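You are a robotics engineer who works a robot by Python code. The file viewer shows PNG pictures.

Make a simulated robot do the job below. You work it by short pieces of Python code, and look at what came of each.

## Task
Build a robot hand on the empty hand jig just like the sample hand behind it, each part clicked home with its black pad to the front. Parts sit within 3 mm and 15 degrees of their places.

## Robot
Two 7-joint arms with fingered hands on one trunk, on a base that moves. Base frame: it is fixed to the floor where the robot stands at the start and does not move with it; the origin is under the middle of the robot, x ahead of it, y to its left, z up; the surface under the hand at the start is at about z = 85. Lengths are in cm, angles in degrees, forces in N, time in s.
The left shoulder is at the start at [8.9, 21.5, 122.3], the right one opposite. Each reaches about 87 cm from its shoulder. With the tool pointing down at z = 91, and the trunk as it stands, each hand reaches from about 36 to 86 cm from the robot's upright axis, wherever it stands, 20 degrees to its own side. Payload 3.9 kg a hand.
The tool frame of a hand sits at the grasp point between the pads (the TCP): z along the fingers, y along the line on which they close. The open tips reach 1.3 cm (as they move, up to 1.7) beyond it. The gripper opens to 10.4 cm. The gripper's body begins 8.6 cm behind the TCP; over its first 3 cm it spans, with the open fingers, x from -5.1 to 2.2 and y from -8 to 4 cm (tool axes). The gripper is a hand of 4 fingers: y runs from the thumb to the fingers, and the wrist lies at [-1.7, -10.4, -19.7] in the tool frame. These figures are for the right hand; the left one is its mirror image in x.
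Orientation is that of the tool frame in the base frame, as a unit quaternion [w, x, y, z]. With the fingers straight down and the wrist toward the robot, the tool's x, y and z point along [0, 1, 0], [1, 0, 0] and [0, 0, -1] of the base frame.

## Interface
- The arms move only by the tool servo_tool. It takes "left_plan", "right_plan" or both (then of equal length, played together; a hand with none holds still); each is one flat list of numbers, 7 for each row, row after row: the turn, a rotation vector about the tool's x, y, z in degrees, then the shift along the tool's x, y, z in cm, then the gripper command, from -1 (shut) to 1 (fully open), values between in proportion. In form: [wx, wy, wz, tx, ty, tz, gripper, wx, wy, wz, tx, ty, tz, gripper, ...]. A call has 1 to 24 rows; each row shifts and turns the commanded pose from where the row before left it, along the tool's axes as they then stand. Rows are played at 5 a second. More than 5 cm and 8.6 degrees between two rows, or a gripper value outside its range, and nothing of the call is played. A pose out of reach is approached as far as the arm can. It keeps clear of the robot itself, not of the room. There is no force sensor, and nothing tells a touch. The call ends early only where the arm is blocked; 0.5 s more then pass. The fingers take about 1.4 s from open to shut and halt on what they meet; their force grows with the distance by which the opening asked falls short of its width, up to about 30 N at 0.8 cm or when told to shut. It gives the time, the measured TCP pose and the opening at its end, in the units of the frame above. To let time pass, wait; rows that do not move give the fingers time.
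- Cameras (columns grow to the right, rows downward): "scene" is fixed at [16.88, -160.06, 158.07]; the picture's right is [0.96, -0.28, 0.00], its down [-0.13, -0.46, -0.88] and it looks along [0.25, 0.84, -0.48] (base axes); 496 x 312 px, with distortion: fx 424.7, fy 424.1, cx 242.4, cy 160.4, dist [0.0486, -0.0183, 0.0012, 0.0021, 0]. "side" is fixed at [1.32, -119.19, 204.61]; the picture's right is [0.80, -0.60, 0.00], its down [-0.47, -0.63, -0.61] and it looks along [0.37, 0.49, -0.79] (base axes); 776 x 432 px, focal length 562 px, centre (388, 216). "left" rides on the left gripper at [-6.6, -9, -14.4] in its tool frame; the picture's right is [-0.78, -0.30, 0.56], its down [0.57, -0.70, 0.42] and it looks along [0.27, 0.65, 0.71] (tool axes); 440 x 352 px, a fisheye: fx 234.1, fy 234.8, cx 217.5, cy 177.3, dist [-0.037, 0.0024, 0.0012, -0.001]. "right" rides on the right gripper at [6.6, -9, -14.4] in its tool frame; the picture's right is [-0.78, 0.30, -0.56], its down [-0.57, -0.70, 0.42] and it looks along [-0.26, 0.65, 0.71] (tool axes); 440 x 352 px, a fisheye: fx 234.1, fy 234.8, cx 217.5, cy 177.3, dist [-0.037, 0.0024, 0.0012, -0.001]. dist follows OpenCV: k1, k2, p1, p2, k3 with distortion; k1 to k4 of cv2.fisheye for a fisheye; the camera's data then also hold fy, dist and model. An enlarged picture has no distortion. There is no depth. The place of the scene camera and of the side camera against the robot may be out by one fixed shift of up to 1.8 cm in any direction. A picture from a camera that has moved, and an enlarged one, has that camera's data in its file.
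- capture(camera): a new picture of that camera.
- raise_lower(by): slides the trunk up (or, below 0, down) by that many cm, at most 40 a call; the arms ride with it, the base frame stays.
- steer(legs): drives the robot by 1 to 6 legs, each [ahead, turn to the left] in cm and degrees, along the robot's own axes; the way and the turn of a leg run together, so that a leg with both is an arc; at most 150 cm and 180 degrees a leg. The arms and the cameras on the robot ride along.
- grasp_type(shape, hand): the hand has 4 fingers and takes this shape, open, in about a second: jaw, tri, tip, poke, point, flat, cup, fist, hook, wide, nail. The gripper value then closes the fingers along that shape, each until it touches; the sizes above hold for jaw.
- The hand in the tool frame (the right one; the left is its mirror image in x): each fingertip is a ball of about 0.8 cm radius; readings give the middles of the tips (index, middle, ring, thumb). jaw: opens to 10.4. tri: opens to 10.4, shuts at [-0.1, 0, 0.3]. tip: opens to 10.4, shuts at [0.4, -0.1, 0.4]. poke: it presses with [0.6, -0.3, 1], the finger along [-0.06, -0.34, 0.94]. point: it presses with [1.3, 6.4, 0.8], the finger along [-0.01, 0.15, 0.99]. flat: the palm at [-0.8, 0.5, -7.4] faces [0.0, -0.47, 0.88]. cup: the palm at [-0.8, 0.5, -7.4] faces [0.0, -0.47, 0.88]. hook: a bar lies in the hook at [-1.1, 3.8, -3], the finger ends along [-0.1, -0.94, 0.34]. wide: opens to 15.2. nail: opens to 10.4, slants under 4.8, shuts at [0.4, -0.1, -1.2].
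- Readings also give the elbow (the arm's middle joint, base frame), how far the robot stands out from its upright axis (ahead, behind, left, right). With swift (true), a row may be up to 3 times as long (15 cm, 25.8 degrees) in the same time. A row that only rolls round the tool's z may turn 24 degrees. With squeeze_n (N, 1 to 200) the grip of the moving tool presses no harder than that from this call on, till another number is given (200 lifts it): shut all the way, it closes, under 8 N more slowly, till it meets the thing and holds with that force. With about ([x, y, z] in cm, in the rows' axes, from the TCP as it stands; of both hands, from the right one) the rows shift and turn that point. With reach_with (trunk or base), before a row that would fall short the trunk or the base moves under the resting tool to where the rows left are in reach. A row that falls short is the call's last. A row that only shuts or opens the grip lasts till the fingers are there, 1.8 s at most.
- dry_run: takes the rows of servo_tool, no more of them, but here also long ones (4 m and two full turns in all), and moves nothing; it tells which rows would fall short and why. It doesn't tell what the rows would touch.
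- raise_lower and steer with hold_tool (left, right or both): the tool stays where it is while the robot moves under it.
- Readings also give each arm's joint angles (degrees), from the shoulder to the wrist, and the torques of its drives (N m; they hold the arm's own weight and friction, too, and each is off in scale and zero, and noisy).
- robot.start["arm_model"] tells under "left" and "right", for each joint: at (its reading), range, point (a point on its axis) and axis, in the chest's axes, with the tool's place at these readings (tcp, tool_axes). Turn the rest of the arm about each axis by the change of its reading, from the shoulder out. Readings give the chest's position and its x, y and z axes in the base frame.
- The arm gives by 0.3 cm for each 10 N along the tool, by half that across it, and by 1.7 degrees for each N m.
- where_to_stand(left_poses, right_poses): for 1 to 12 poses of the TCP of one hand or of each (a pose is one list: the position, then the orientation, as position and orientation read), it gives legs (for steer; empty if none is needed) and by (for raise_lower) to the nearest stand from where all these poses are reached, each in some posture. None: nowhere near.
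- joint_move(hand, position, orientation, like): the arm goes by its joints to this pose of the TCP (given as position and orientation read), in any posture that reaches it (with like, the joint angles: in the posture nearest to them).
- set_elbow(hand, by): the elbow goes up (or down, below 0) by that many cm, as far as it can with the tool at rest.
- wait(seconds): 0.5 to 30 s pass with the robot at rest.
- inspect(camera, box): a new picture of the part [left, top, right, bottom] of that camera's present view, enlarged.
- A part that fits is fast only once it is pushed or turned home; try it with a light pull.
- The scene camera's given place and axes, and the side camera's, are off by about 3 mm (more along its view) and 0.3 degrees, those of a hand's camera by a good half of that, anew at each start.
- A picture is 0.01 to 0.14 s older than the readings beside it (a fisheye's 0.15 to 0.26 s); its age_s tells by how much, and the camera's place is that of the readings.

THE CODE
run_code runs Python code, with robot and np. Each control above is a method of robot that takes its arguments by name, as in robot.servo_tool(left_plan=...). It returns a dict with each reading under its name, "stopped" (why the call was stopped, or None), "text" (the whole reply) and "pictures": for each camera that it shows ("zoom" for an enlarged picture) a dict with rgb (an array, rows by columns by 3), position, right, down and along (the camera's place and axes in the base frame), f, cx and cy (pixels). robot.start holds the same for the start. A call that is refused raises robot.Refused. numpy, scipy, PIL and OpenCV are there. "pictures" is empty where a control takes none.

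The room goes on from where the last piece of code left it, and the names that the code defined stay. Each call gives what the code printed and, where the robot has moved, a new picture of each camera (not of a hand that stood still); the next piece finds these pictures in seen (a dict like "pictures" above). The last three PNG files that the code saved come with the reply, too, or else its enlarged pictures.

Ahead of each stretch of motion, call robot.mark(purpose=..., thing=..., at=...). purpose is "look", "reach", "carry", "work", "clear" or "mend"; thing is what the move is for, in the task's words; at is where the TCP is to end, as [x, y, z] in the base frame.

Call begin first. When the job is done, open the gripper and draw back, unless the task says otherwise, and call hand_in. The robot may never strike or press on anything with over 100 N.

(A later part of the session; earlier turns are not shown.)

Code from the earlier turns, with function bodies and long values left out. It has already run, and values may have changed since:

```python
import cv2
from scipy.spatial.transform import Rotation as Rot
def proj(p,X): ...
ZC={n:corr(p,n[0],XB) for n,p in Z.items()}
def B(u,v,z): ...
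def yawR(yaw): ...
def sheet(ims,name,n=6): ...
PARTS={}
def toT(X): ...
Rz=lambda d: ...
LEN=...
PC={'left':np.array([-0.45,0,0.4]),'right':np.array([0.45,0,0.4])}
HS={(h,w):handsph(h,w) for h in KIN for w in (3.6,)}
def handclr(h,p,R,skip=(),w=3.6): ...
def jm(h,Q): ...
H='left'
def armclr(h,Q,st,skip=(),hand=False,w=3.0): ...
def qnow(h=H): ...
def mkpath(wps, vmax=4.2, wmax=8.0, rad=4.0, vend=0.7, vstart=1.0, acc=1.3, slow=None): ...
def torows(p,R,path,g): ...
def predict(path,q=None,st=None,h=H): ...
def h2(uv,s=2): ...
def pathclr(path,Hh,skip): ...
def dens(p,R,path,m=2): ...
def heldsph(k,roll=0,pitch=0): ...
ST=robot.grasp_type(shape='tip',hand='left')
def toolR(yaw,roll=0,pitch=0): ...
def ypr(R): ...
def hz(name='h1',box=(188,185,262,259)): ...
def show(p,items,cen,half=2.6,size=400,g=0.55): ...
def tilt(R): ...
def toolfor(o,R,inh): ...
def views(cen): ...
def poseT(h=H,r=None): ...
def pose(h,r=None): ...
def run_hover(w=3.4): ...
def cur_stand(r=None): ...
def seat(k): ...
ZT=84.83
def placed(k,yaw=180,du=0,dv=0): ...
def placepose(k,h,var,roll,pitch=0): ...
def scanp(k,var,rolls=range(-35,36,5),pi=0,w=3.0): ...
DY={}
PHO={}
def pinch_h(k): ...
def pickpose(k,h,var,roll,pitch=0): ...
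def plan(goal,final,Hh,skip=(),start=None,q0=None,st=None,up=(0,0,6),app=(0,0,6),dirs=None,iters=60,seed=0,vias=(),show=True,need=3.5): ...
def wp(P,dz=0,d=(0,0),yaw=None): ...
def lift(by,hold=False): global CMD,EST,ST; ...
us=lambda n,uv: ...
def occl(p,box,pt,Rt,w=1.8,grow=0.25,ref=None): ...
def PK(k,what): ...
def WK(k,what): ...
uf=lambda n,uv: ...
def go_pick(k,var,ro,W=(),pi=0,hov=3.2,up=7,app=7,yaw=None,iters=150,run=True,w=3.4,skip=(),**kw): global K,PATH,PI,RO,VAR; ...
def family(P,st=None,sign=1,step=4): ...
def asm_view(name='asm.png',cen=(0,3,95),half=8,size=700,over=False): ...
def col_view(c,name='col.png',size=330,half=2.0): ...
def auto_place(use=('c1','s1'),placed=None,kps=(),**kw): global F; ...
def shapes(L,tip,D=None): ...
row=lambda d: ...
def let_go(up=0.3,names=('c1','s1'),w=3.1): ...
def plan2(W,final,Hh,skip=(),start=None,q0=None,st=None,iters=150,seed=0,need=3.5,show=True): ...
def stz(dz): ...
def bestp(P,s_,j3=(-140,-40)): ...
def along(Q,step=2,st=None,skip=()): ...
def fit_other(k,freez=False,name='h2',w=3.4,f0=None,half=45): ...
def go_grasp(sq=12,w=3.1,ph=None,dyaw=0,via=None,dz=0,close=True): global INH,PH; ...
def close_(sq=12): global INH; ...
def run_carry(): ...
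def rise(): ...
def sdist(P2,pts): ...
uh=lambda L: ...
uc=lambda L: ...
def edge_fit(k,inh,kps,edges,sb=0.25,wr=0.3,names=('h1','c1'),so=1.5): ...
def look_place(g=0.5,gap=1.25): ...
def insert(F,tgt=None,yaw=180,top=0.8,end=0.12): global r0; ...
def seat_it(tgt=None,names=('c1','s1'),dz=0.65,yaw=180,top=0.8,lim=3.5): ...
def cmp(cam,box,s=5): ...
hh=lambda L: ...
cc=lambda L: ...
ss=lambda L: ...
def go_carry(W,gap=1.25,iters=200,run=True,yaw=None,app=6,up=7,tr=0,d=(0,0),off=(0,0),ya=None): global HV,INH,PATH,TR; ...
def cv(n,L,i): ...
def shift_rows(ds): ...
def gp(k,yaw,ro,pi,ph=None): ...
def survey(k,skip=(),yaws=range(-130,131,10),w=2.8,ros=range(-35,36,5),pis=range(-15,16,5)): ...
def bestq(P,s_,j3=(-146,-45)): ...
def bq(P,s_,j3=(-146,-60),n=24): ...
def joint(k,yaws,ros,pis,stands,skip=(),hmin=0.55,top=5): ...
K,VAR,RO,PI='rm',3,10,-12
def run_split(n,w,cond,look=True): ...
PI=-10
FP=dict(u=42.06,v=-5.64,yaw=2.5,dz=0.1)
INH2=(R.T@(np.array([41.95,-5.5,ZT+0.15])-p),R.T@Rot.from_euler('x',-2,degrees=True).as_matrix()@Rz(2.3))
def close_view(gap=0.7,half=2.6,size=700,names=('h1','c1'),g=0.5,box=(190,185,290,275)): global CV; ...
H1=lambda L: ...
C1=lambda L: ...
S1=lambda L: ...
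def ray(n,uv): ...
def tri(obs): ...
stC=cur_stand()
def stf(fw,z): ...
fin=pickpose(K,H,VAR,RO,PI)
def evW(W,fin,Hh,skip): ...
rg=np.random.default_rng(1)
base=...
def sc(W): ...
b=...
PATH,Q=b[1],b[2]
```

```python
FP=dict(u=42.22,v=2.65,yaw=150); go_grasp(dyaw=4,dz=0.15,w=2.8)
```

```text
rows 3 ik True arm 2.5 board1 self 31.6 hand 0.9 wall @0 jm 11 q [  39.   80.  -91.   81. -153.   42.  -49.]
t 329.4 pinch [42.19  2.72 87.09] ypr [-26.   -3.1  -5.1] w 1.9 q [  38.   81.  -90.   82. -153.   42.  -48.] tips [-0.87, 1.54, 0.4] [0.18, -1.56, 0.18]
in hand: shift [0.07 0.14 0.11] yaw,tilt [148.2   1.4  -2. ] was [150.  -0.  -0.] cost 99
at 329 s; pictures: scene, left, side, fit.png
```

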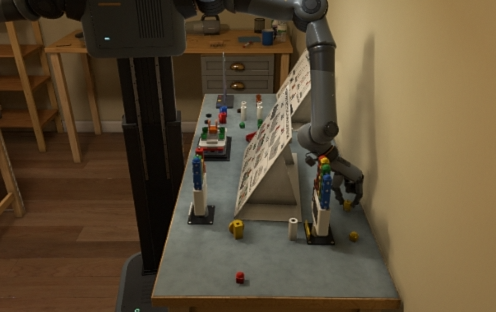

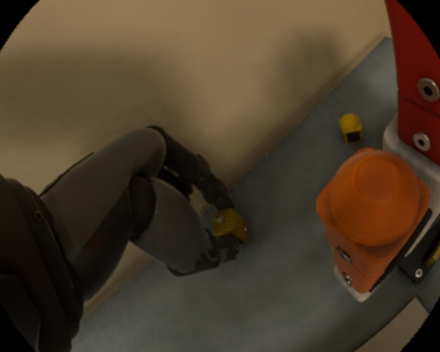

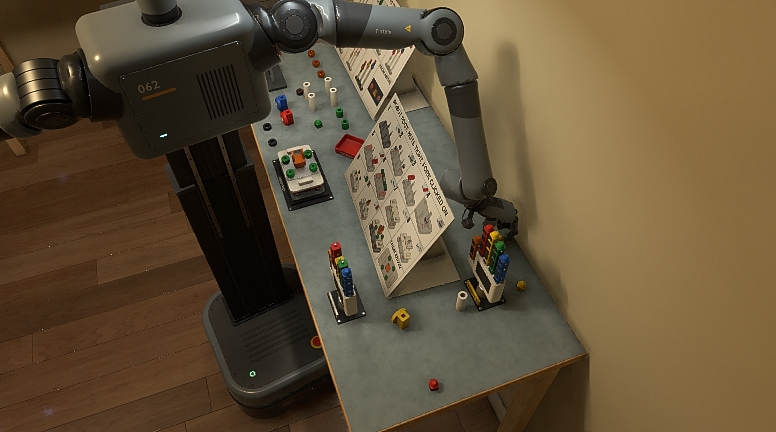

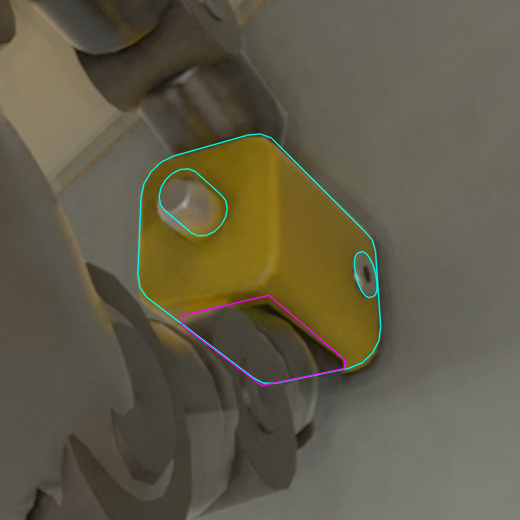

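```python
INH=INH2; TR=0; HV=toolfor(seat(K)+[0,0,2.7],Rz(180),INH); print(ypr(HV[1]))
W=[(41.1,2.2,90.7,-30,-5.4,0.4),(38.5,1.7,109.6,-21,-5.6,3.1),(29,4,122,-2,-5,3),(12,3,119,4,-3,-2),wp(HV,4,yaw=0),wp(HV,0,yaw=0)]
PATH,Q,ok,e,hc,full=evW(W,HV,heldsph(K,RO,PI),(K,'table')); print(ok,len(PATH),jm(H,Q).min(),armclr(H,Q,cur_stand(),())[2].min()); along(Q,1); print(hc.round(1)); print(np.round(Q[::4]))
```

```text
[ 5.92 -4.28 -7.14]
True 18 3.0 17.681365944255116
3.4bo 3.1bo 2.6bo 2.5bo 2.4bo 3.1bo 4.4bo 6.2bo 6.8bo 6.8bo 6.8bo 6.8bo 6.8bo 6.8bo 6.8bo 6.8bo 6.8bo 6.8bo 6.8bo 6.8bo 6.8bo 6.8bo 6.8bo 6.8bo 6.8bo 6.8bo 6.8bo 6.8bo 6.8bo 6.8bo 6.8bo 6.8bo 6.8bo 6.8bo 6.8bo 6.8bo 6.8bo 6.8bo 6.8bo
[1.1 1.2 1.4 1.5 1.8 2.2 2.5 2.9 3.3 3.7 4.3 5.  6.1 7.2 7.  7.2 7.1 7.3 6.9 6.9 6.8 7.3 7.8 7.8 7.8 7.8 7.8 7.8 7.8 7.1 5.3 3.8 2.7 1.6 1.2 0.8 0.8
 0.8 0.8]
[[  39.   82.  -91.   83. -151.   41.  -51.]
 [  44.   93.  -92.   91. -139.   38.  -63.]
 [  51.  106.  -89.  103. -125.   46.  -73.]
 [  57.  116.  -83.  114. -116.   59.  -75.]
 [  64.  121.  -76.  124. -109.   78.  -65.]
 [  67.  112.  -71.  132. -106.   97.  -48.]
 [  70.   89.  -72.  133. -105.  112.  -25.]
 [  82.   64.  -90.  125. -101.  112.   -3.]
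 [  80.   46.  -95.  114. -101.  111.    6.]
 [  78.   44.  -96.  111. -104.  109.    7.]]
at 329 s; pictures: none, as the robot has not moved
```

```python
p,R=poseT(); Rp=R@INH2[1]; top=p+R@INH2[0]+Rp@[0,0,2.1]; Rn=Rz(148.2)@Rot.from_euler('y',2,degrees=True).as_matrix(); print(tilt(Rn))
INH=INH2=(R.T@(top-Rn@[0,0,2.1]-p),R.T@Rn); HV=toolfor(seat(K)+[0,0,2.7],Rz(180),INH); print(ypr(HV[1]))
W=[(41.1,2.2,90.7,-30,-5.4,0.4),(38.5,1.7,109.6,-21,-5.6,3.1),(29,3,121.5,-6,-6,6),(11,1,117,0,-7,6),wp(HV,3.5,yaw=0),wp(HV,0,yaw=0)]
PATH,Q,ok,e,hc,full=evW(W,HV,heldsph(K,RO,PI),(K,'table')); print(ok,len(PATH),jm(H,Q).min(),e.min(),np.round(Q[-1])); print(hc.round(1))
if ok and jm(H,Q).min()>5 and e.min()>2: run_carry(); look_place(gap=2.4)
```

```text
[148.2  -1.7   1.1]
[ 5.8  -2.89 -3.07]
True 18 3.0 2.33893694166309 [  74.   48.  -91.  113. -106.  110.    3.]
[1.1 1.1 1.4 1.5 1.8 2.2 2.5 2.9 3.2 3.6 4.2 4.9 5.9 6.7 7.  7.  6.8 6.9 6.3 6.2 5.9 6.2 6.7 7.5 7.8 7.8 7.8 7.8 7.8 6.6 5.  3.6 2.6 1.6 1.2 0.8 0.8
 0.8 0.8]
at 329 s; pictures: none, as the robot has not moved
```

```python
print(np.round(Q[::3])); rows=torows(*poseT(),PATH,-1)
d=robot.dry_run(left_plan=[float(x) for x in rows.ravel()]); print(d['text'][:600])
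```

```text
[[  39.   82.  -91.   83. -151.   41.  -51.]
 [  42.   89.  -92.   87. -142.   36.  -60.]
 [  48.   99.  -91.   97. -132.   41.  -68.]
 [  52.  109.  -88.  105. -122.   48.  -75.]
 [  57.  116.  -84.  113. -115.   57.  -76.]
 [  62.  121.  -79.  120. -109.   70.  -72.]
 [  65.  120.  -74.  126. -105.   81.  -63.]
 [  67.  111.  -71.  131. -104.   90.  -49.]
 [  68.   96.  -71.  133. -106.   99.  -33.]
 [  68.   77.  -74.  129. -107.  109.  -16.]
 [  75.   57.  -85.  121. -104.  112.   -2.]
 [  74.   48.  -90.  114. -105.  111.    3.]
 [  74.   48.  -91.  113. -106.  110.    3.]]
every row is in reach
left fingertips at the last pose, as now bent (base frame): [[35.3, -60.3, 107.1], [33.2, -58.1, 112.4], [32.7, -56.2, 113.1], [32.2, -59.3, 107.1]]
at 329 s; pictures: scene, side
```

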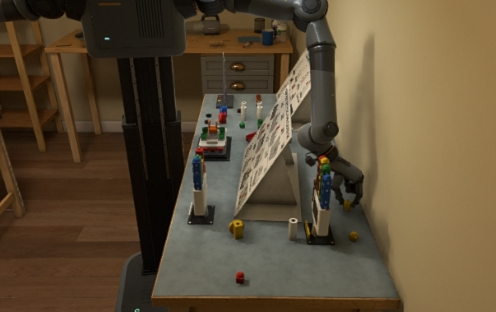

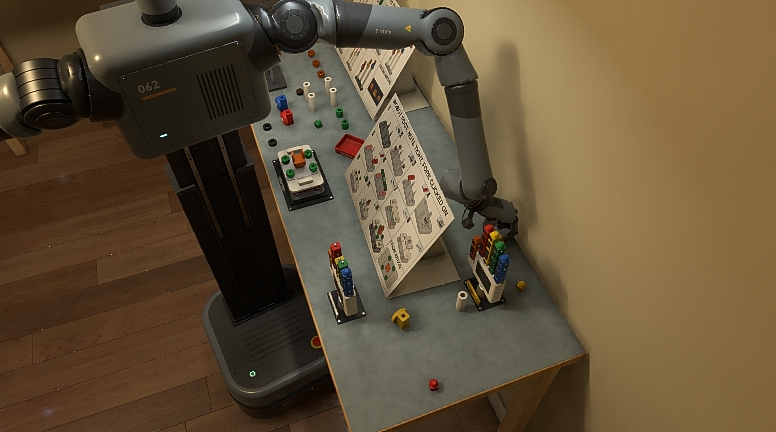

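```python
run_carry(); look_place(gap=2.4)
```

```text
t 333.5 pinch [ -0.13   1.16 106.94] ypr [ 5.8 -2.9 -3. ] w 1.89 q [  83.   46. -101.  113. -100.  102.    5.] tips [-0.87, 1.54, 0.4] [-0.03, -1.61, 0.22]
at 333 s; pictures: scene, left, side, h1.png, fit.png
```

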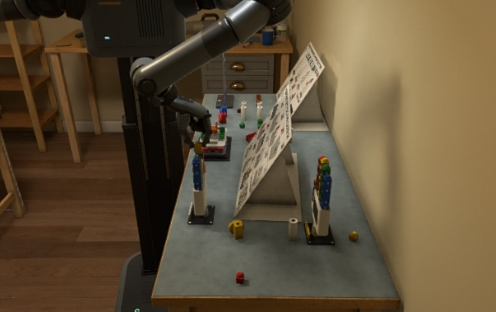

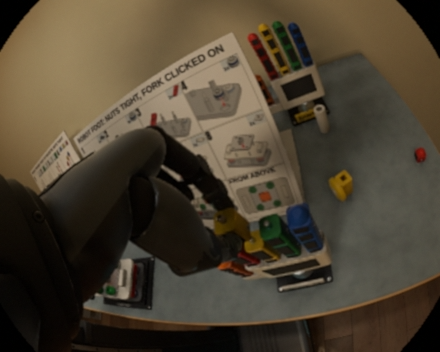

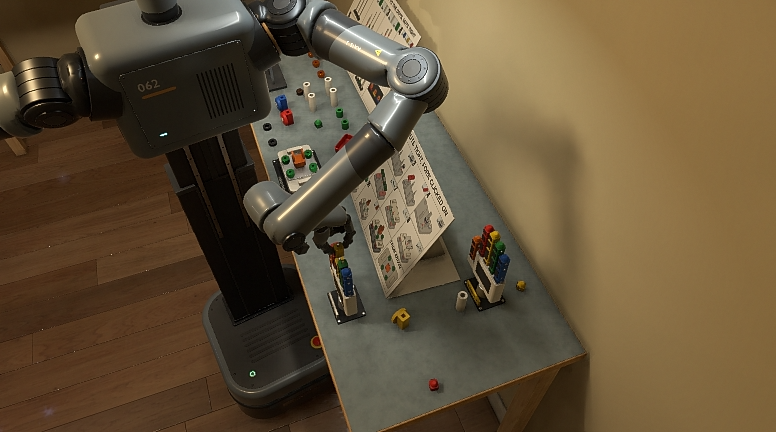

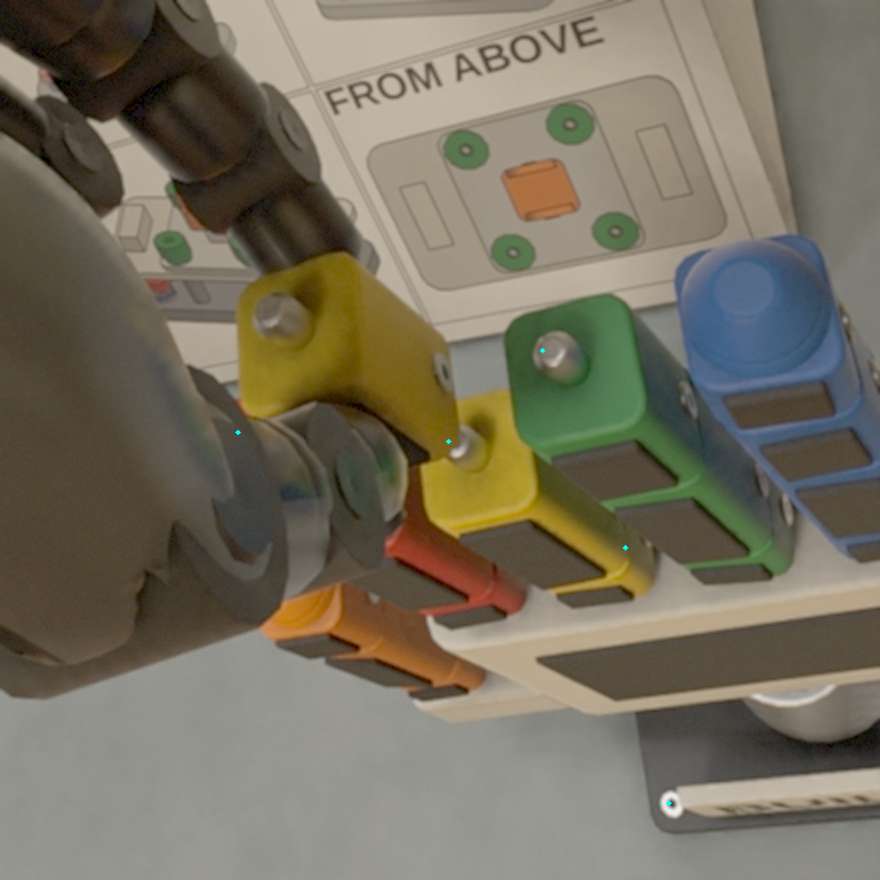

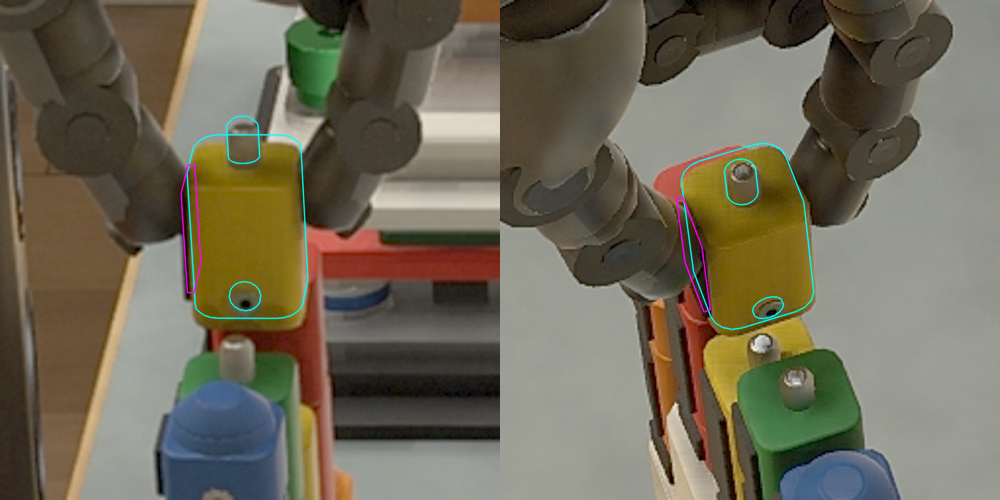

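```python
F=edge_fit(K,INH,[('h1',WK('gm','top'),h2((551,352))),('h1',WK('yl','top'),h2((455,444))),('h1',WK('gm','rivR'),h2((688,400))),('h1',PK(K,'top'),h2((270,316))),('h1',PK(K,'rivR'),h2((443,372))),
 ('c1',PK(K,'rivR'),us('c1',(245,302))),('c1',PK(K,'top'),us('c1',(244,126))),('c1',WK('gm','top'),us('c1',(236,343))),
 ('s1',PK(K,'rivR'),us('s1',(270,313))),('s1',PK(K,'top'),us('s1',(241,171))),('s1',WK('gm','top'),us('s1',(295,377))),('s1',WK('yl','top'),us('s1',(263,341)))],
 [('h1',None,'body',hh([(275,271),(338,252),(400,297),(445,338),(238,320),(241,380),(457,410)])),('h1','gm','body',hh([(545,309),(607,294),(505,345),(515,425)])),('h1','yl','body',hh([(480,395),(425,490)])),
  ('c1',None,'body',cc([(191,290),(307,280),(215,330),(285,329),(215,143),(280,143)])),('c1','gm','body',cc([(297,400),(205,353),(275,353)])),
  ('s1',None,'body',ss([(730,334),(790,319),(815,290),(810,230),(765,146)]))],names=('h1','c1','s1'))
```

```text
part-seat [0.01 0.04 2.5 ] yaw,tilt u,v [-178.9    0.5    0.5] bias [-0.08 -0.17  0.13] px [-1.   0.4  0.1  0.4 -0.3  0.7] cost 45.6 res [-0.1, -1.7, -0.2, -1.7, 1.0, 0.8, -0.5, -2.5, 1.6, 0.4, 0.1, 1.3, -0.7, 1.3, -0.6, -0.1, 0.3, -1.0, 0.3, 0.1, -0.3, 0.5, -0.7, 1.6, 1.9, 2.2, 0.4, -0.6, 0.0, -0.8, -0.9, -0.2, 0.7, -0.8, -1.0, 0.1, -1.2, 0.4, -0.5, 1.1, 0.9, -0.6, -0.7, -0.6, 0.3, 0.3, 0.2, 0.4, -0.6, 0.1, -0.7]
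at 333 s; pictures: fit.png
```

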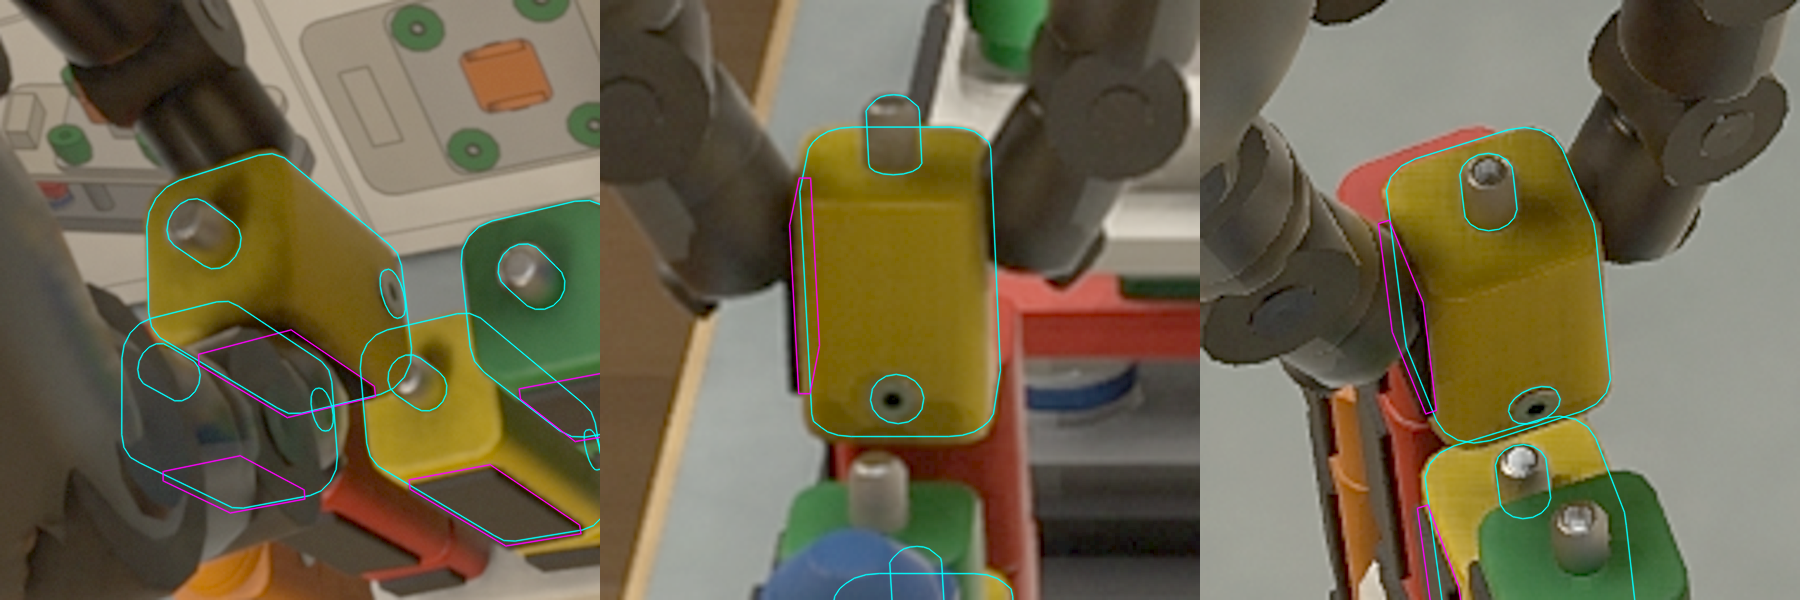

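```python
seat_it(top=2.2,names=('c1','s1'))
```

```text
hand at seat (np.float64(0.8495509582926448), 'col_g')
t 334.9 pinch [ -0.15   1.11 104.57] ypr [ 4.7 -2.5 -3.5] w 1.91 q [  81.   44. -102.  110. -102.  100.    4.] tips [-0.87, 1.54, 0.4] [0.16, -1.63, 0.21]
force [0.3  0.63 1.14]
press force [ -1.63  -0.17 -11.84] [-0.86, 1.47, 0.28] [0.16, -1.63, 0.21]
t 337.4 pinch [ -0.16   1.1  104.21] ypr [ 4.7 -2.5 -3.4] w 3.24 q [  81.   44. -102.  110. -102.  100.    4.] tips [-0.94, 2.14, 0.31] [-0.03, -2.37, 0.19]
at 337 s; pictures: scene, left, side, fit.png
```

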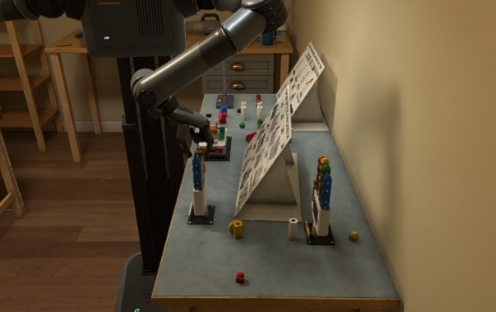

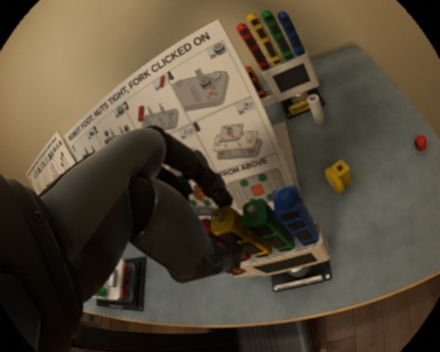

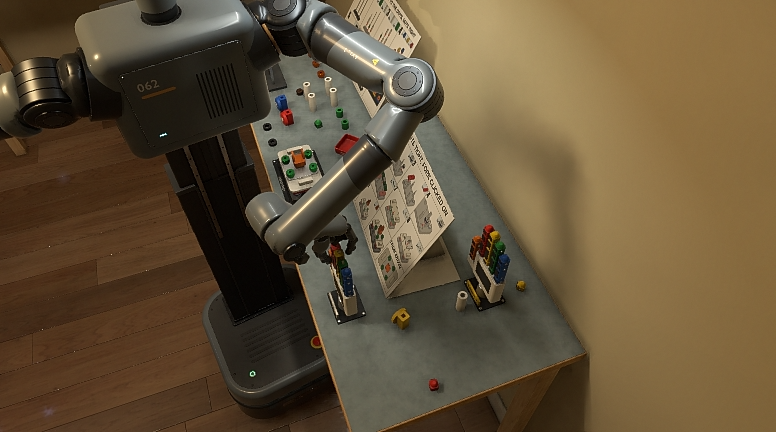

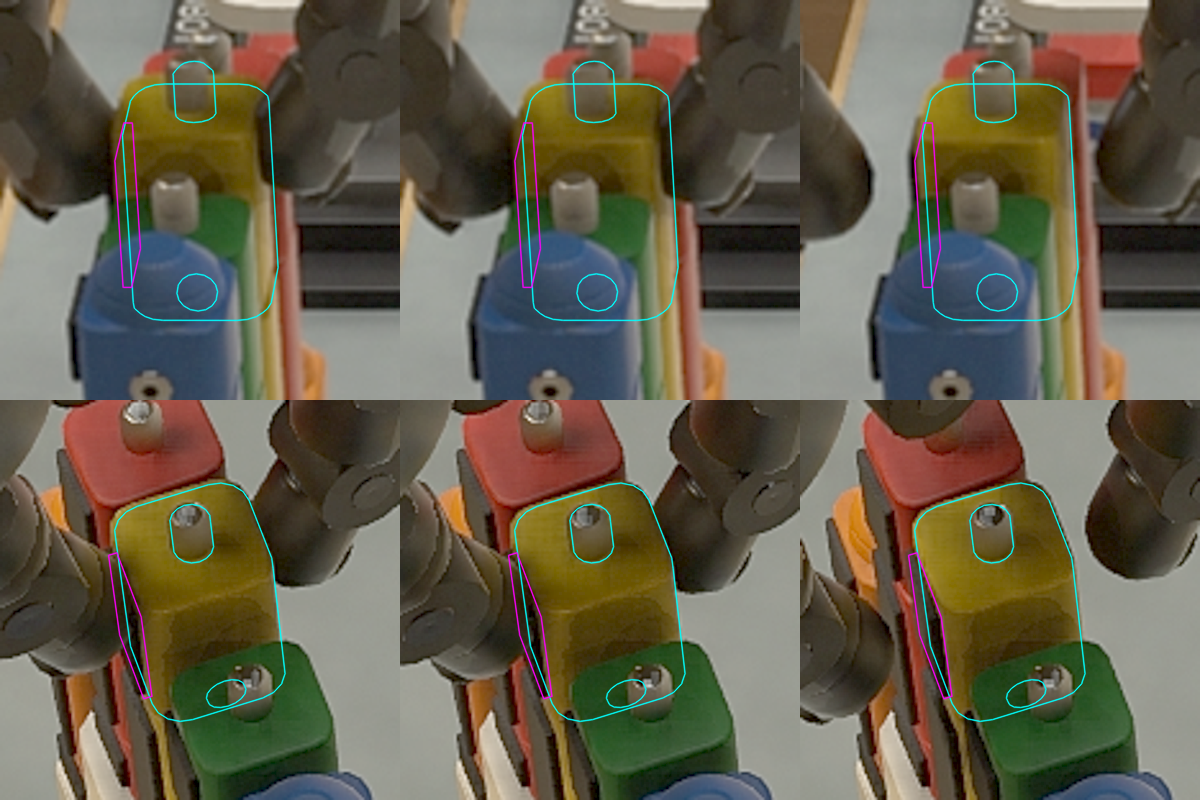

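```python
placed('ym',180); PARTS['yt'].update(u=41.27,v=-10.72,yaw=137.2); PHO['yt']=1.15
joint('yt',(-134,-129,-124,-119),range(16,35,3),(-8,-5,-2,1),[(0,141)],hmin=0.9,top=8)
for ro in(20,25,30):
    P=placepose('yt',H,1,ro,-3); print(ro,bestq(P,stC),handclr(H,*P,skip=('yt','pin_y','col_y'),w=2.0),handclr(H,*gp('yt',-127,ro,-3),skip=('yt',),w=2.8))
family(placepose('yt',H,1,24,-3))
```

```text
yt (0, 141) 68
   yaw -129 r34 p-5 hand 1.6 sample arm ([43, 65, -110, 63, 97, 35, -30], 2.4, 'sthumb')
   yaw -129 r34 p-8 hand 1.8 sample arm ([41, 63, -111, 60, 95, 38, -25], 2.2, 'wall')
   yaw -124 r28 p-8 hand 2.3 sample arm ([44, 64, -112, 62, 96, 34, -19], 2.1, 'wall')
   yaw -124 r31 p-8 hand 2.0 sample arm ([42, 65, -109, 63, 100, 34, -27], 2.1, 'sthumb')
   yaw -134 r34 p1 hand 1.2 sample arm ([36, 67, -97, 63, 83, 25, -30], 2.2, 'sthumb')
   yaw -129 r31 p-5 hand 1.8 sample arm ([36, 66, -98, 61, 84, 29, -22], 2.0, 'wall')
   yaw -129 r31 p-2 hand 1.6 sample arm ([45, 65, -113, 64, 96, 30, -27], 1.9, 'sthumb')
   yaw -129 r34 p-2 hand 1.3 sample arm ([44, 66, -110, 65, 100, 31, -35], 1.9, 'sthumb')
20 [77, 57, -101, 139, -152, 98, -76] 6.8boa (np.float64(0.361220900437373), 'pin_g') (np.float64(0.17232236789114075), 'table')
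25 [79, 52, -102, 136, -150, 104, -76] 6.8boa (np.float64(0.3630761226718551), 'pin_g') (np.float64(0.166643686092115), 'table')
30 [77, 48, -102, 134, -150, 109, -78] 6.8boa (np.float64(0.36525440953901733), 'pin_g') (np.float64(0.1605341368699127), 'table')
   [ 138.   -6. -138.  129. -114.   53.  -23.] 6.8 board1 4.8
   [ 127.    9. -136.  130. -120.   67.  -33.] 6.8 board1 7.4
   [ 115.   25. -130.  131. -128.   80.  -44.] 6.8 board1 7.4
   [  96.   42. -117.  134. -140.   94.  -61.] 6.8 board1 7.3
   [  79.   52. -103.  137. -150.  102.  -75.] 6.8 board1 7.2
   [  65.   57.  -91.  138. -158.  106.  -86.] 6.8 board1 7.2
at 337 s; pictures: none, as the robot has not moved
```

```python
DY['yt']=6
Q=go_pick('yt',1,29,[(5,-6,113,70,3,-3),(14,-11,116,150,10,-8),(28,-11,118,205,24,-13),(39.5,-11,105,230,31,-10)],pi=-7,up=5,app=7,yaw=233,run=False,iters=400,w=2.8); print(np.round(Q[::3])); along(Q)
print(pathclr(dens(*poseT(),PATH),HS[(H,3.0)],('yt','table'))[0].round(1)[::2]); print([np.round(p+R@PC[H]).tolist() for p,R in PATH])
```

```text
cost 62.4 rows 35 ik True hand -0.1 col_g (short 0.9) arm 1.7 wall (end 1.7) self 18.5 jm 14 dq 19 qend [ 29.  65. -86.  59.  74.  26. -15.]
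[[0, 1, 104, 6, -2, -4], [6, -4, 111, 80, 6, -1], [14, -12, 117, 146, 8, -8], [27, -11, 118, 210, 24, -12], [41, -12, 106, 230, 32, -10], [41, -11, 99, 238, 27, -7]]
[[  80.   43. -102.  109. -102.  100.    5.]
 [  80.   45. -101.  106.  -98.  101.    6.]
 [  79.   49.  -98.  103.  -92.  101.   10.]
 [  77.   52.  -95.   99.  -85.  101.   13.]
 [  76.   56.  -93.   96.  -79.  101.   17.]
 [  75.   59.  -91.   93.  -73.  100.   22.]
 [  74.   62.  -90.   90.  -67.   99.   26.]
 [  72.   65.  -88.   87.  -61.   98.   31.]
 [  71.   68.  -87.   83.  -55.   97.   35.]
 [  69.   70.  -86.   79.  -49.   95.   40.]
 [  68.   72.  -85.   76.  -44.   93.   45.]
 [  67.   74.  -84.   73.  -39.   89.   51.]
 [  64.   78.  -83.   74.  -34.   83.   56.]
 [  60.   85.  -81.   79.  -29.   74.   59.]
 [  55.   92.  -80.   86.  -23.   64.   60.]
 [  51.   99.  -79.   92.  -16.   53.   59.]
 [  46.  105.  -79.   99.   -5.   42.   55.]
 [  43.  110.  -80.  105.   10.   30.   46.]
 [  40.  109.  -82.  107.   32.   22.   26.]
 [  36.  103.  -80.  103.   60.   17.   -1.]
 [  31.   96.  -75.   96.   84.   14.  -23.]
 [  29.   87.  -75.   88.   97.   12.  -36.]
 [  28.   77.  -79.   76.   82.   18.  -25.]
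 [  28.   72.  -82.   69.   77.   22.  -21.]
 [  29.   65.  -86.   59.   74.   26.  -15.]]
6.8bo 6.8bo 6.8bo 6.8bo 6.8bo 6.8bo 6.8bo 6.8bo 6.8bo 6.8bo 6.8bo 6.8bo 6.8bo 6.8bo 6.8bo 6.8bo 6.8bo 6.8bo 6.8bo 6.8bo 6.8bo 6.8bo 6.3wa 6.1wa 6.5wa 6.8bo 6.8bo 5.7wa 4.0wa 2.5wa 1.8wa 2.0wa 2.0wa 1.9wa 1.8wa 1.7wa 1.7wa
[ 0.4  0.5 -0.1  0.1  0.6  1.   2.1  3.2  4.5  5.8  7.3  7.8  7.8  7.8  7.8  7.8  7.8  7.8  7.8  7.8  7.8  7.8  7.8  7.8  7.8  7.7  7.2  5.6  3.9
  3.2  2.6  2.6  2.7  2.6  2.3]
[[-0.0, 1.0, 104.0], [0.0, 1.0, 105.0], [1.0, 0.0, 105.0], [2.0, -0.0, 106.0], [2.0, -1.0, 107.0], [3.0, -1.0, 108.0], [4.0, -2.0, 109.0], [4.0, -2.0, 110.0], [5.0, -3.0, 111.0], [6.0, -4.0, 111.0], [7.0, -4.0, 112.0], [8.0, -5.0, 113.0], [9.0, -6.0, 113.0], [10.0, -7.0, 114.0], [11.0, -8.0, 115.0], [12.0, -9.0, 115.0], [13.0, -11.0, 116.0], [14.0, -11.0, 117.0], [16.0, -12.0, 117.0], [17.0, -11.0, 117.0], [19.0, -11.0, 117.0], [20.0, -11.0, 117.0], [22.0, -11.0, 118.0], [24.0, -11.0, 118.0], [25.0, -11.0, 118.0], [27.0, -11.0, 117.0], [30.0, -11.0, 116.0], [33.0, -12.0, 113.0], [37.0, -12.0, 110.0], [40.0, -12.0, 106.0], [41.0, -12.0, 102.0], [41.0, -11.0, 98.0], [41.0, -11.0, 93.0], [41.0, -11.0, 90.0], [41.0, -11.0, 89.0]]
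at 337 s; pictures: none, as the robot has not moved
```

```python
def tune(W,fin,Hh,skip,idx,n=200,ea=2.6,ha=2.0,sig=(0.8,1.2,1.5,5,3,2),j6=14,seed=1,zmin=92):
    rg=np.random.default_rng(seed); base=np.array(W,float)
    def sc(W):
        path,Q,ok,e,hc,full=evW(W,fin,Hh,skip); P=np.array([p+R@PC[H] for p,R in full]); m=(np.linalg.norm(P-P[0],axis=1)>6)&(np.linalg.norm(P-P[-1],axis=1)>6)
        s=armclr(H,Q,cur_stand(),skip)[2]; dq=np.abs(np.diff(Q[:2*len(path)],axis=0)).max()*2
        return min(e.min()/ea,hc[m].min()/ha,jm(H,Q).min()/6,Q[:,5].min()/j6,s.min()/4.5,24/dq,1.0)+0.1*np.minimum(e,4).mean()-(0 if ok else 9)-0.001*np.abs(W-base).sum()-0.004*len(path),path,Q,e,hc,W,s
    b=sc(base)
    for it in range(n):
        W=b[5].copy(); W[idx]+=rg.normal(size=(len(idx),6))*sig*(rg.random((len(idx),6))<0.25)
        c=sc(W)
        if c[0]>b[0]: b=c
    print('score %.2f rows %d self %.1f jm %.0f'%(b[0],len(b[1]),b[6].min(),jm(H,b[2]).min())); print(np.round(b[5]).astype(int).tolist()); along(b[2]); print(b[4].round(1)[::2]); print(np.round(b[2][::5]),np.round(b[2][-1]))
    return b[1],b[2]
RO,PI=31,-7; DY['yt']=6; fin=pickpose(K,H,VAR,RO,PI); print(handclr(H,*fin,skip=(K,'table'),w=2.8))
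W=[(-0.15,1.1,109.5,8,-2,-3),(6,-6,114,80,5,-2),(14,-12,117,146,8,-8),(27,-11,118,208,24,-13),(39.5,-11.5,106,230,33,-10),(40.8,-11,96,234,32,-8),wp(fin,3.2,yaw=233)]
PATH,Q=tune(W,fin,HS[(H,3.0)],(K,'table'),[1,2,3,4,5],n=150)
```

```text
(np.float64(1.9730207776715063), 'sample')
score 1.07 rows 36 self 18.3 jm 11
[[0, 1, 110, 8, -2, -3], [6, -6, 113, 80, 5, -3], [14, -12, 117, 146, 8, -8], [27, -11, 118, 208, 23, -13], [39, -12, 107, 230, 33, -10], [42, -11, 96, 234, 32, -8], [41, -11, 89, 233, 31, -7]]
6.8bo 6.8bo 6.8bo 6.8bo 6.8bo 6.8bo 6.8bo 6.8bo 6.8bo 6.8bo 6.8bo 6.8bo 6.8bo 6.8bo 6.8bo 6.8bo 6.8bo 6.8bo 6.8bo 6.8bo 6.8bo 6.8bo 6.8bo 6.3wa 6.0wa 6.2wa 6.8wa 6.8wa 5.7wa 4.5wa 3.6wa 3.0wa 2.6wa 2.3wa 2.2wa 2.2wa 2.2wa 2.2wa
[0.4 1.6 3.1 3.9 3.8 4.  4.4 4.9 5.8 6.8 7.8 7.8 7.8 7.8 7.8 7.8 7.8 7.8 7.8 7.8 7.8 7.8 7.8 7.8 7.8 7.8 7.4 6.9 5.5 3.6 2.8 2.  1.9 2.3 2.4 2.  2.
 2. ]
[[  81.   44. -102.  110. -102.  101.    4.]
 [  84.   50.  -97.  110.  -93.  104.    6.]
 [  81.   53.  -95.  101.  -83.  104.   11.]
 [  79.   56.  -93.   92.  -74.  104.   18.]
 [  76.   59.  -91.   84.  -64.  103.   25.]
 [  74.   63.  -89.   77.  -55.  101.   33.]
 [  71.   67.  -87.   73.  -47.   97.   42.]
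 [  68.   72.  -85.   72.  -38.   90.   52.]
 [  63.   82.  -82.   77.  -31.   78.   59.]
 [  55.   94.  -80.   87.  -21.   62.   60.]
 [  47.  104.  -79.   97.   -6.   44.   55.]
 [  41.  110.  -81.  107.   23.   26.   34.]
 [  35.  102.  -78.  104.   81.   15.  -22.]
 [  31.   86.  -79.   88.   96.   18.  -38.]
 [  30.   73.  -83.   72.   85.   23.  -29.]] [ 30.  65. -87.  61.  80.  27. -22.]
at 337 s; pictures: none, as the robot has not moved
```

```python
print([np.round(p+R@PC[H]).tolist() for p,R in PATH[28:33]],np.round(Q[60]))
run_split(31,2.8,lambda q:q[5]>7 and 50<q[4]<135)
```

```text
[[33.0, -11.0, 113.0], [36.0, -11.0, 110.0], [39.0, -11.0, 106.0], [40.0, -11.0, 102.0], [41.0, -11.0, 97.0]] [ 35. 102. -78. 104.  81.  15. -22.]
[ 45. 100. -90. 103.  91.  17. -31.]
t 346.8 pinch [ 41.39 -10.63  89.23] ypr [-126.8   31.1   -6.7] w 2.73 q [ 36.  73. -94.  71.  90.  26. -29.] tips [-0.88, 2.08, 0.35] [-0.05, -2.38, 0.34]
seen at [ 41.24 -10.46 137.49] map [ 41.27 -10.72 137.2 ] cost 316
at 347 s; pictures: scene, left, side, fit.png
```

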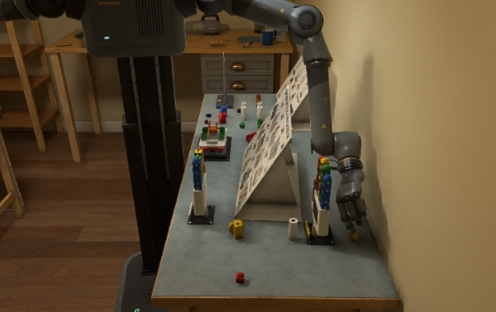

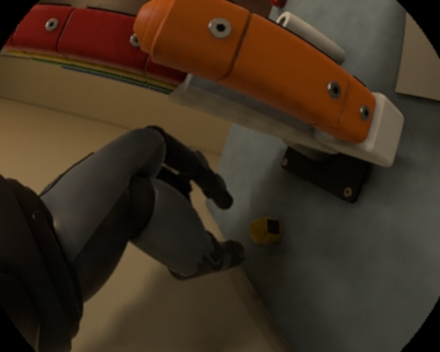

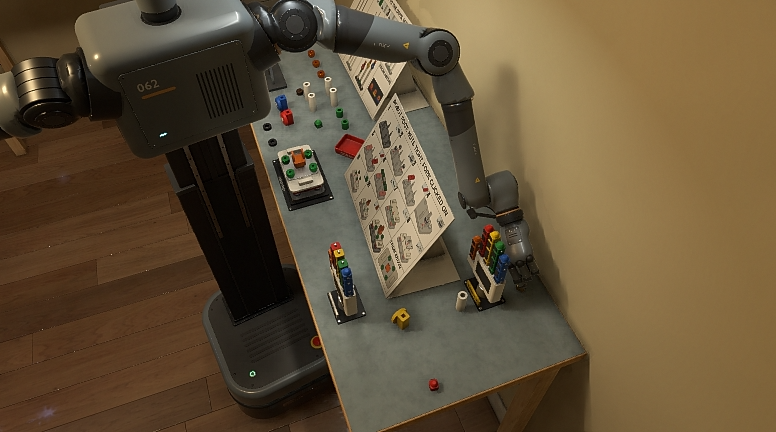

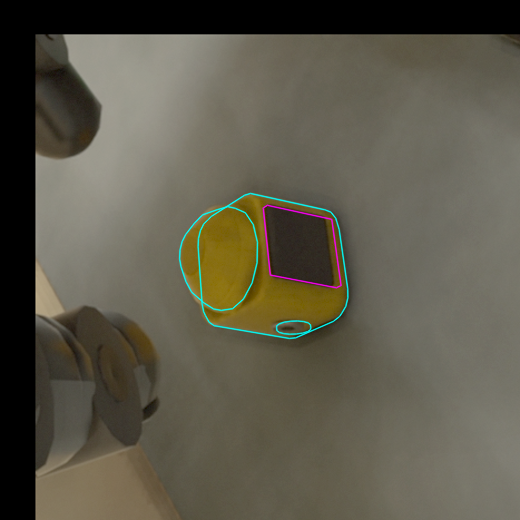

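```python
a=fit_other('yt',True,half=40,f0=FP,w=2.8)
FP=dict(u=41.3,v=-10.56,yaw=137.4); go_grasp(dyaw=5,dz=-0.03,w=2.8,close=False)
views((41.3,-10.6,ZT+2)); hz('h1',(183,180,273,270)); o=B(FP['u'],FP['v'],ZT); S=shapes(LEN[K],True); pt,Rt=pose(H)
tips=np.array([pt+Rt@np.array(ST['left_fingertips'][i]) for i in(0,3)]); print([toT(t) for t in tips])
def dots(im,n,cen,half,size,pts):
    p=ZC[n]; c=proj(p,cen)[0]; w=int(2*half*p['f']/((cen-p['position'])@p['along'])); o=np.round(c-w/2).astype(int)
    for X in pts:
        q=(proj(p,X)[0]-o+.5)*size/w-.5; r=0.8*p['f']/((X-p['position'])@p['along'])*size/w; cv2.circle(im,(int(q[0]),int(q[1])),int(r),(0,255,0),1)
    return im
c=o+[0,0,1.5]
sheet([dots(show(ZC[n],[(o,yawR(137.4),S,1)],c,3.5,600),n,c,3.5,600,tips) for n in('h1','c1','s1')],'fit.png',3)
```

```text
yt seen at [ 41.27 -10.54 137.58  -0.06] map [ 41.24 -10.46 137.49] cost 306
rows 3 ik True arm 2.0 wall self 29.1 hand 2.0 sample @1 jm 51 q [ 34.  65. -96.  61.  85.  30. -22.]
t 347.8 pinch [ 41.32 -10.58  85.99] ypr [-127.6   31.    -7.1] w 2.74 q [ 34.  65. -96.  61.  84.  30. -21.] tips [-0.88, 2.08, 0.35] [0.0, -2.19, 0.32]
[array([ 39.99, -12.34,  86.28]), array([42.6 , -8.89, 85.75])]
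at 348 s; pictures: scene, left, side, fit.png
```

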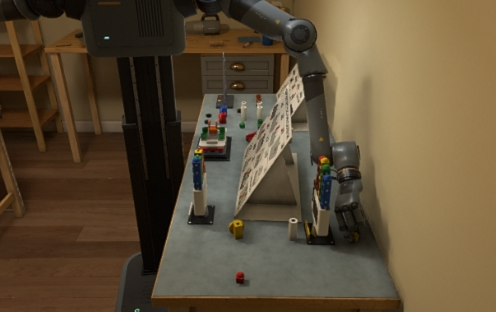

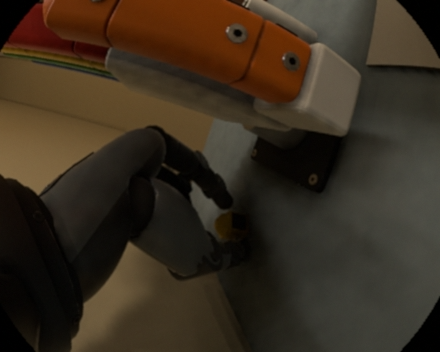

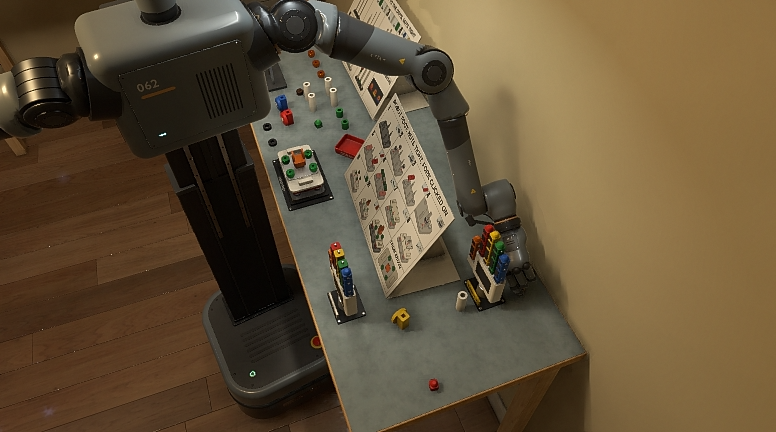

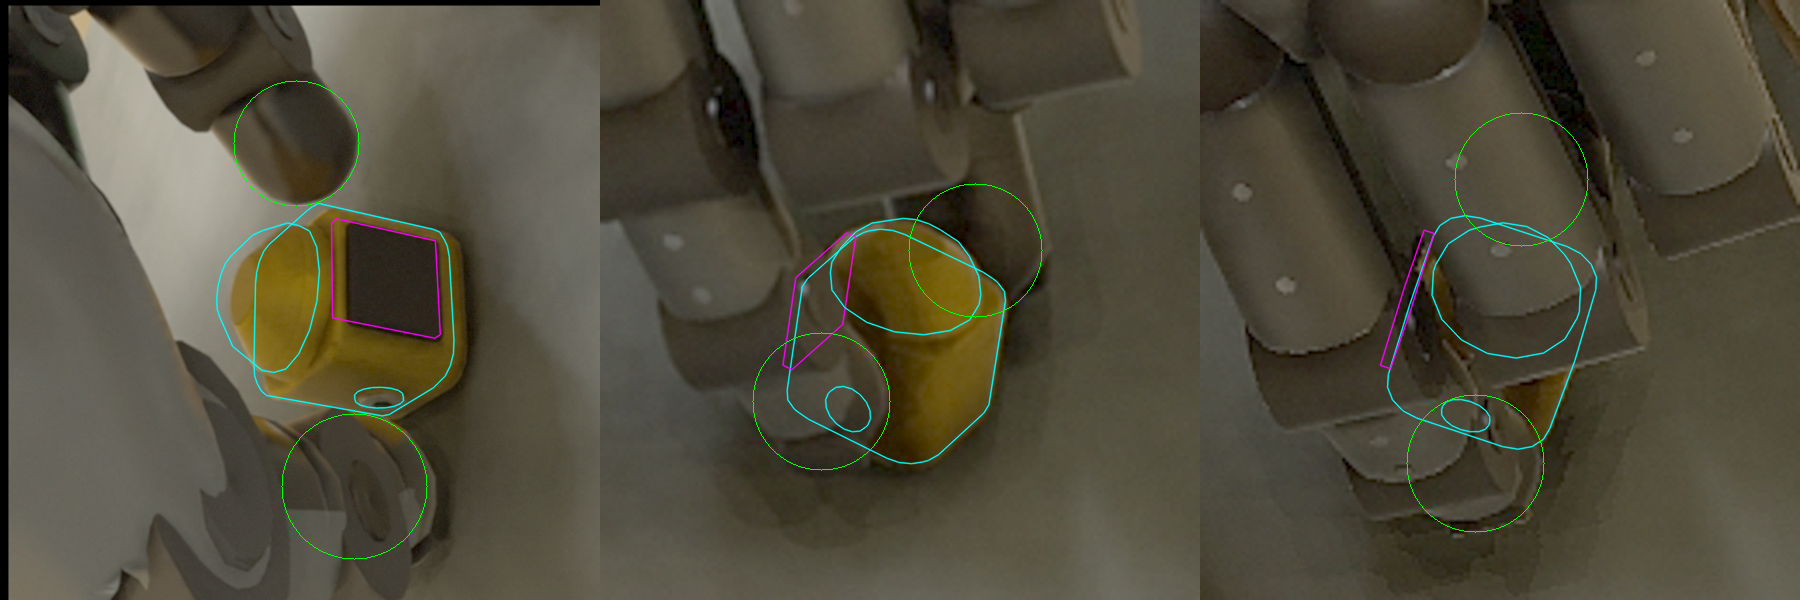

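```python
FP['dz']=-0.12; close_()
```

```text
t 349.1 pinch [ 41.32 -10.58  85.99] ypr [-127.6   31.    -7.1] w 1.57 q [ 34.  65. -96.  61.  84.  30. -21.] tips [-0.75, 1.41, 0.34] [0.22, -1.53, 0.21]
in hand: shift [ 0.06 -0.07  0.16] yaw,tilt [134.4   0.2  -1.2] was [137.4  -0.   -0. ] cost 392
at 349 s; pictures: scene, left, side, fit.png
```

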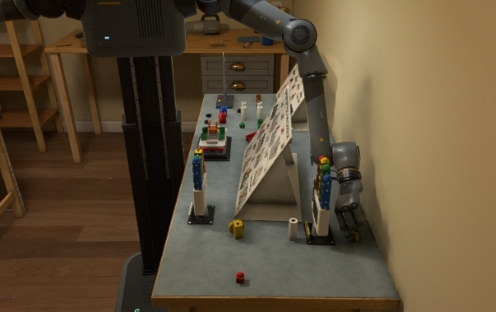

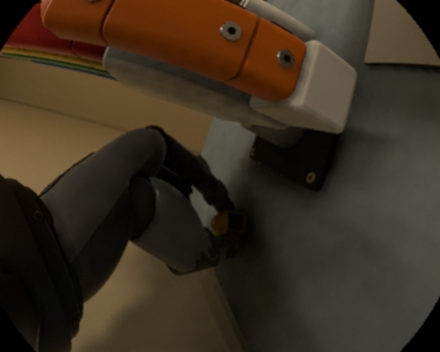

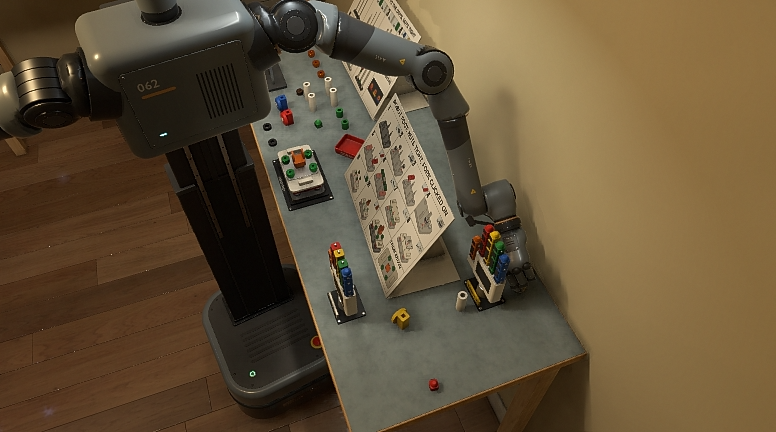

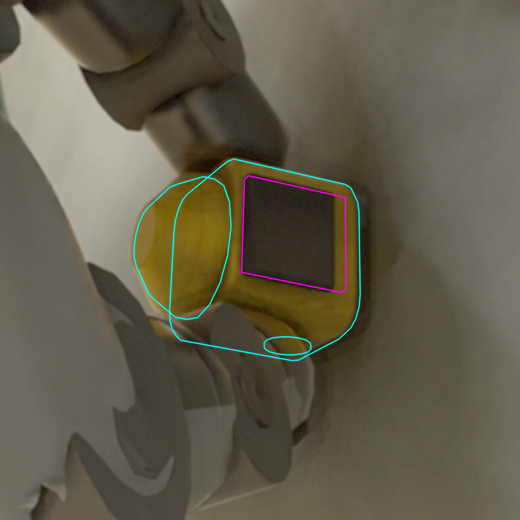

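```python
INH=INH2; TR=0; HV=toolfor(seat(K)+[0,0,1.3],Rz(180),INH); print(ypr(HV[1])); family(HV)
W=[(41.5,-11,96,234,32,-8),(39,-12,107,230,33,-10),(27,-11,118.5,208,23,-13),(14,-12,117,146,10,-8),(6,-10,113,60,10,2),(2,-5,112,-25,20,2),wp(HV,3,yaw=-90),wp(HV,0,yaw=-90)]
PATH,Q=tune(W,HV,heldsph(K,RO,PI),(K,'table'),[2,3,4,5],n=100)
```

```text
[-82.07  31.88  -7.88]
   [ 148.  -19. -136.  122.  -88.   48.  -33.] 6.8 board1 -1.1
   [ 135.   -5. -135.  123.  -99.   65.  -34.] 6.8 board1 6.1
   [ 117.   14. -129.  124. -113.   86.  -41.] 6.8 board1 6.9
   [ 104.   26. -121.  126. -124.  100.  -49.] 6.8 board1 6.9
score 0.95 rows 46 self 6.9 jm 6
[[42, -11, 96, 234, 32, -8], [39, -12, 107, 230, 33, -10], [27, -11, 118, 208, 23, -13], [15, -12, 117, 146, 10, -8], [6, -10, 113, 60, 10, 2], [2, -5, 112, -25, 21, 0], [0, 1, 111, -82, 32, -8], [0, 1, 108, -82, 32, -8]]
2.0wa 2.0wa 2.2wa 2.6wa 3.0wa 3.6wa 4.4wa 5.4wa 6.4wa 6.7wa 6.0wa 5.8wa 6.0wa 6.6wa 6.8bo 6.8bo 6.8bo 6.8bo 6.8bo 6.8bo 6.8bo 6.8bo 6.8bo 6.8bo 6.8bo 6.8bo 6.8bo 6.8bo 6.8bo 6.8bo 6.8bo 6.8bo 6.8bo 6.8bo 6.8bo 6.8bo 6.8bo 6.8bo 6.8bo 6.8bo 6.8bo 6.8bo 6.8bo 6.8bo 6.8bo 6.8bo 6.8bo 6.8bo
[2.1 2.1 2.4 1.9 1.5 2.7 2.4 5.1 6.6 7.  7.3 7.8 7.8 7.8 7.8 7.8 7.8 7.8 7.8 7.8 7.8 7.8 7.8 7.8 7.8 7.8 7.8 7.8 7.8 7.8 7.8 7.3 6.9 6.4 6.  5.7 5.3
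 5.  4.8 4.5 4.4 4.5 4.1 3.8 2.7 1.2 0.6 0.6]
[[  34.   67.  -95.   63.   85.   29.  -23.]
 [  38.   84.  -90.   85.   96.   22.  -36.]
 [  43.  100.  -87.  103.   90.   16.  -30.]
 [  50.  110.  -91.  107.   27.   24.   30.]
 [  55.  105.  -88.   98.   -3.   43.   53.]
 [  60.   95.  -88.   87.  -17.   61.   57.]
 [  67.   83.  -89.   77.  -27.   77.   55.]
 [  71.   72.  -91.   70.  -34.   90.   46.]
 [  74.   66.  -92.   68.  -42.   97.   34.]
 [  77.   61.  -93.   68.  -51.  102.   22.]
 [  80.   57.  -95.   72.  -60.  104.   10.]
 [  83.   53.  -96.   76.  -69.  106.   -2.]
 [  86.   50.  -98.   80.  -76.  109.  -16.]
 [  88.   48. -100.   87.  -84.  109.  -28.]
 [  91.   47. -102.   95.  -92.  108.  -40.]
 [  94.   46. -104.  104. -100.  106.  -49.]
 [  97.   42. -108.  116. -110.  105.  -52.]
 [ 101.   37. -112.  126. -121.  105.  -54.]
 [  99.   31. -116.  128. -128.  105.  -53.]] [  98.   31. -117.  127. -129.  105.  -53.]
at 349 s; pictures: none, as the robot has not moved
```

```python
run_carry(); look_place()
```

```text
t 359.4 pinch [ -0.05   1.28 107.44] ypr [-82.2  31.8  -7.9] w 1.36 q [ 106.   25. -122.  126. -122.   98.  -48.] tips [-0.75, 1.41, 0.34] [0.15, -1.51, 0.27]
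at 359 s; pictures: scene, left, side, h1.png, fit.png
```

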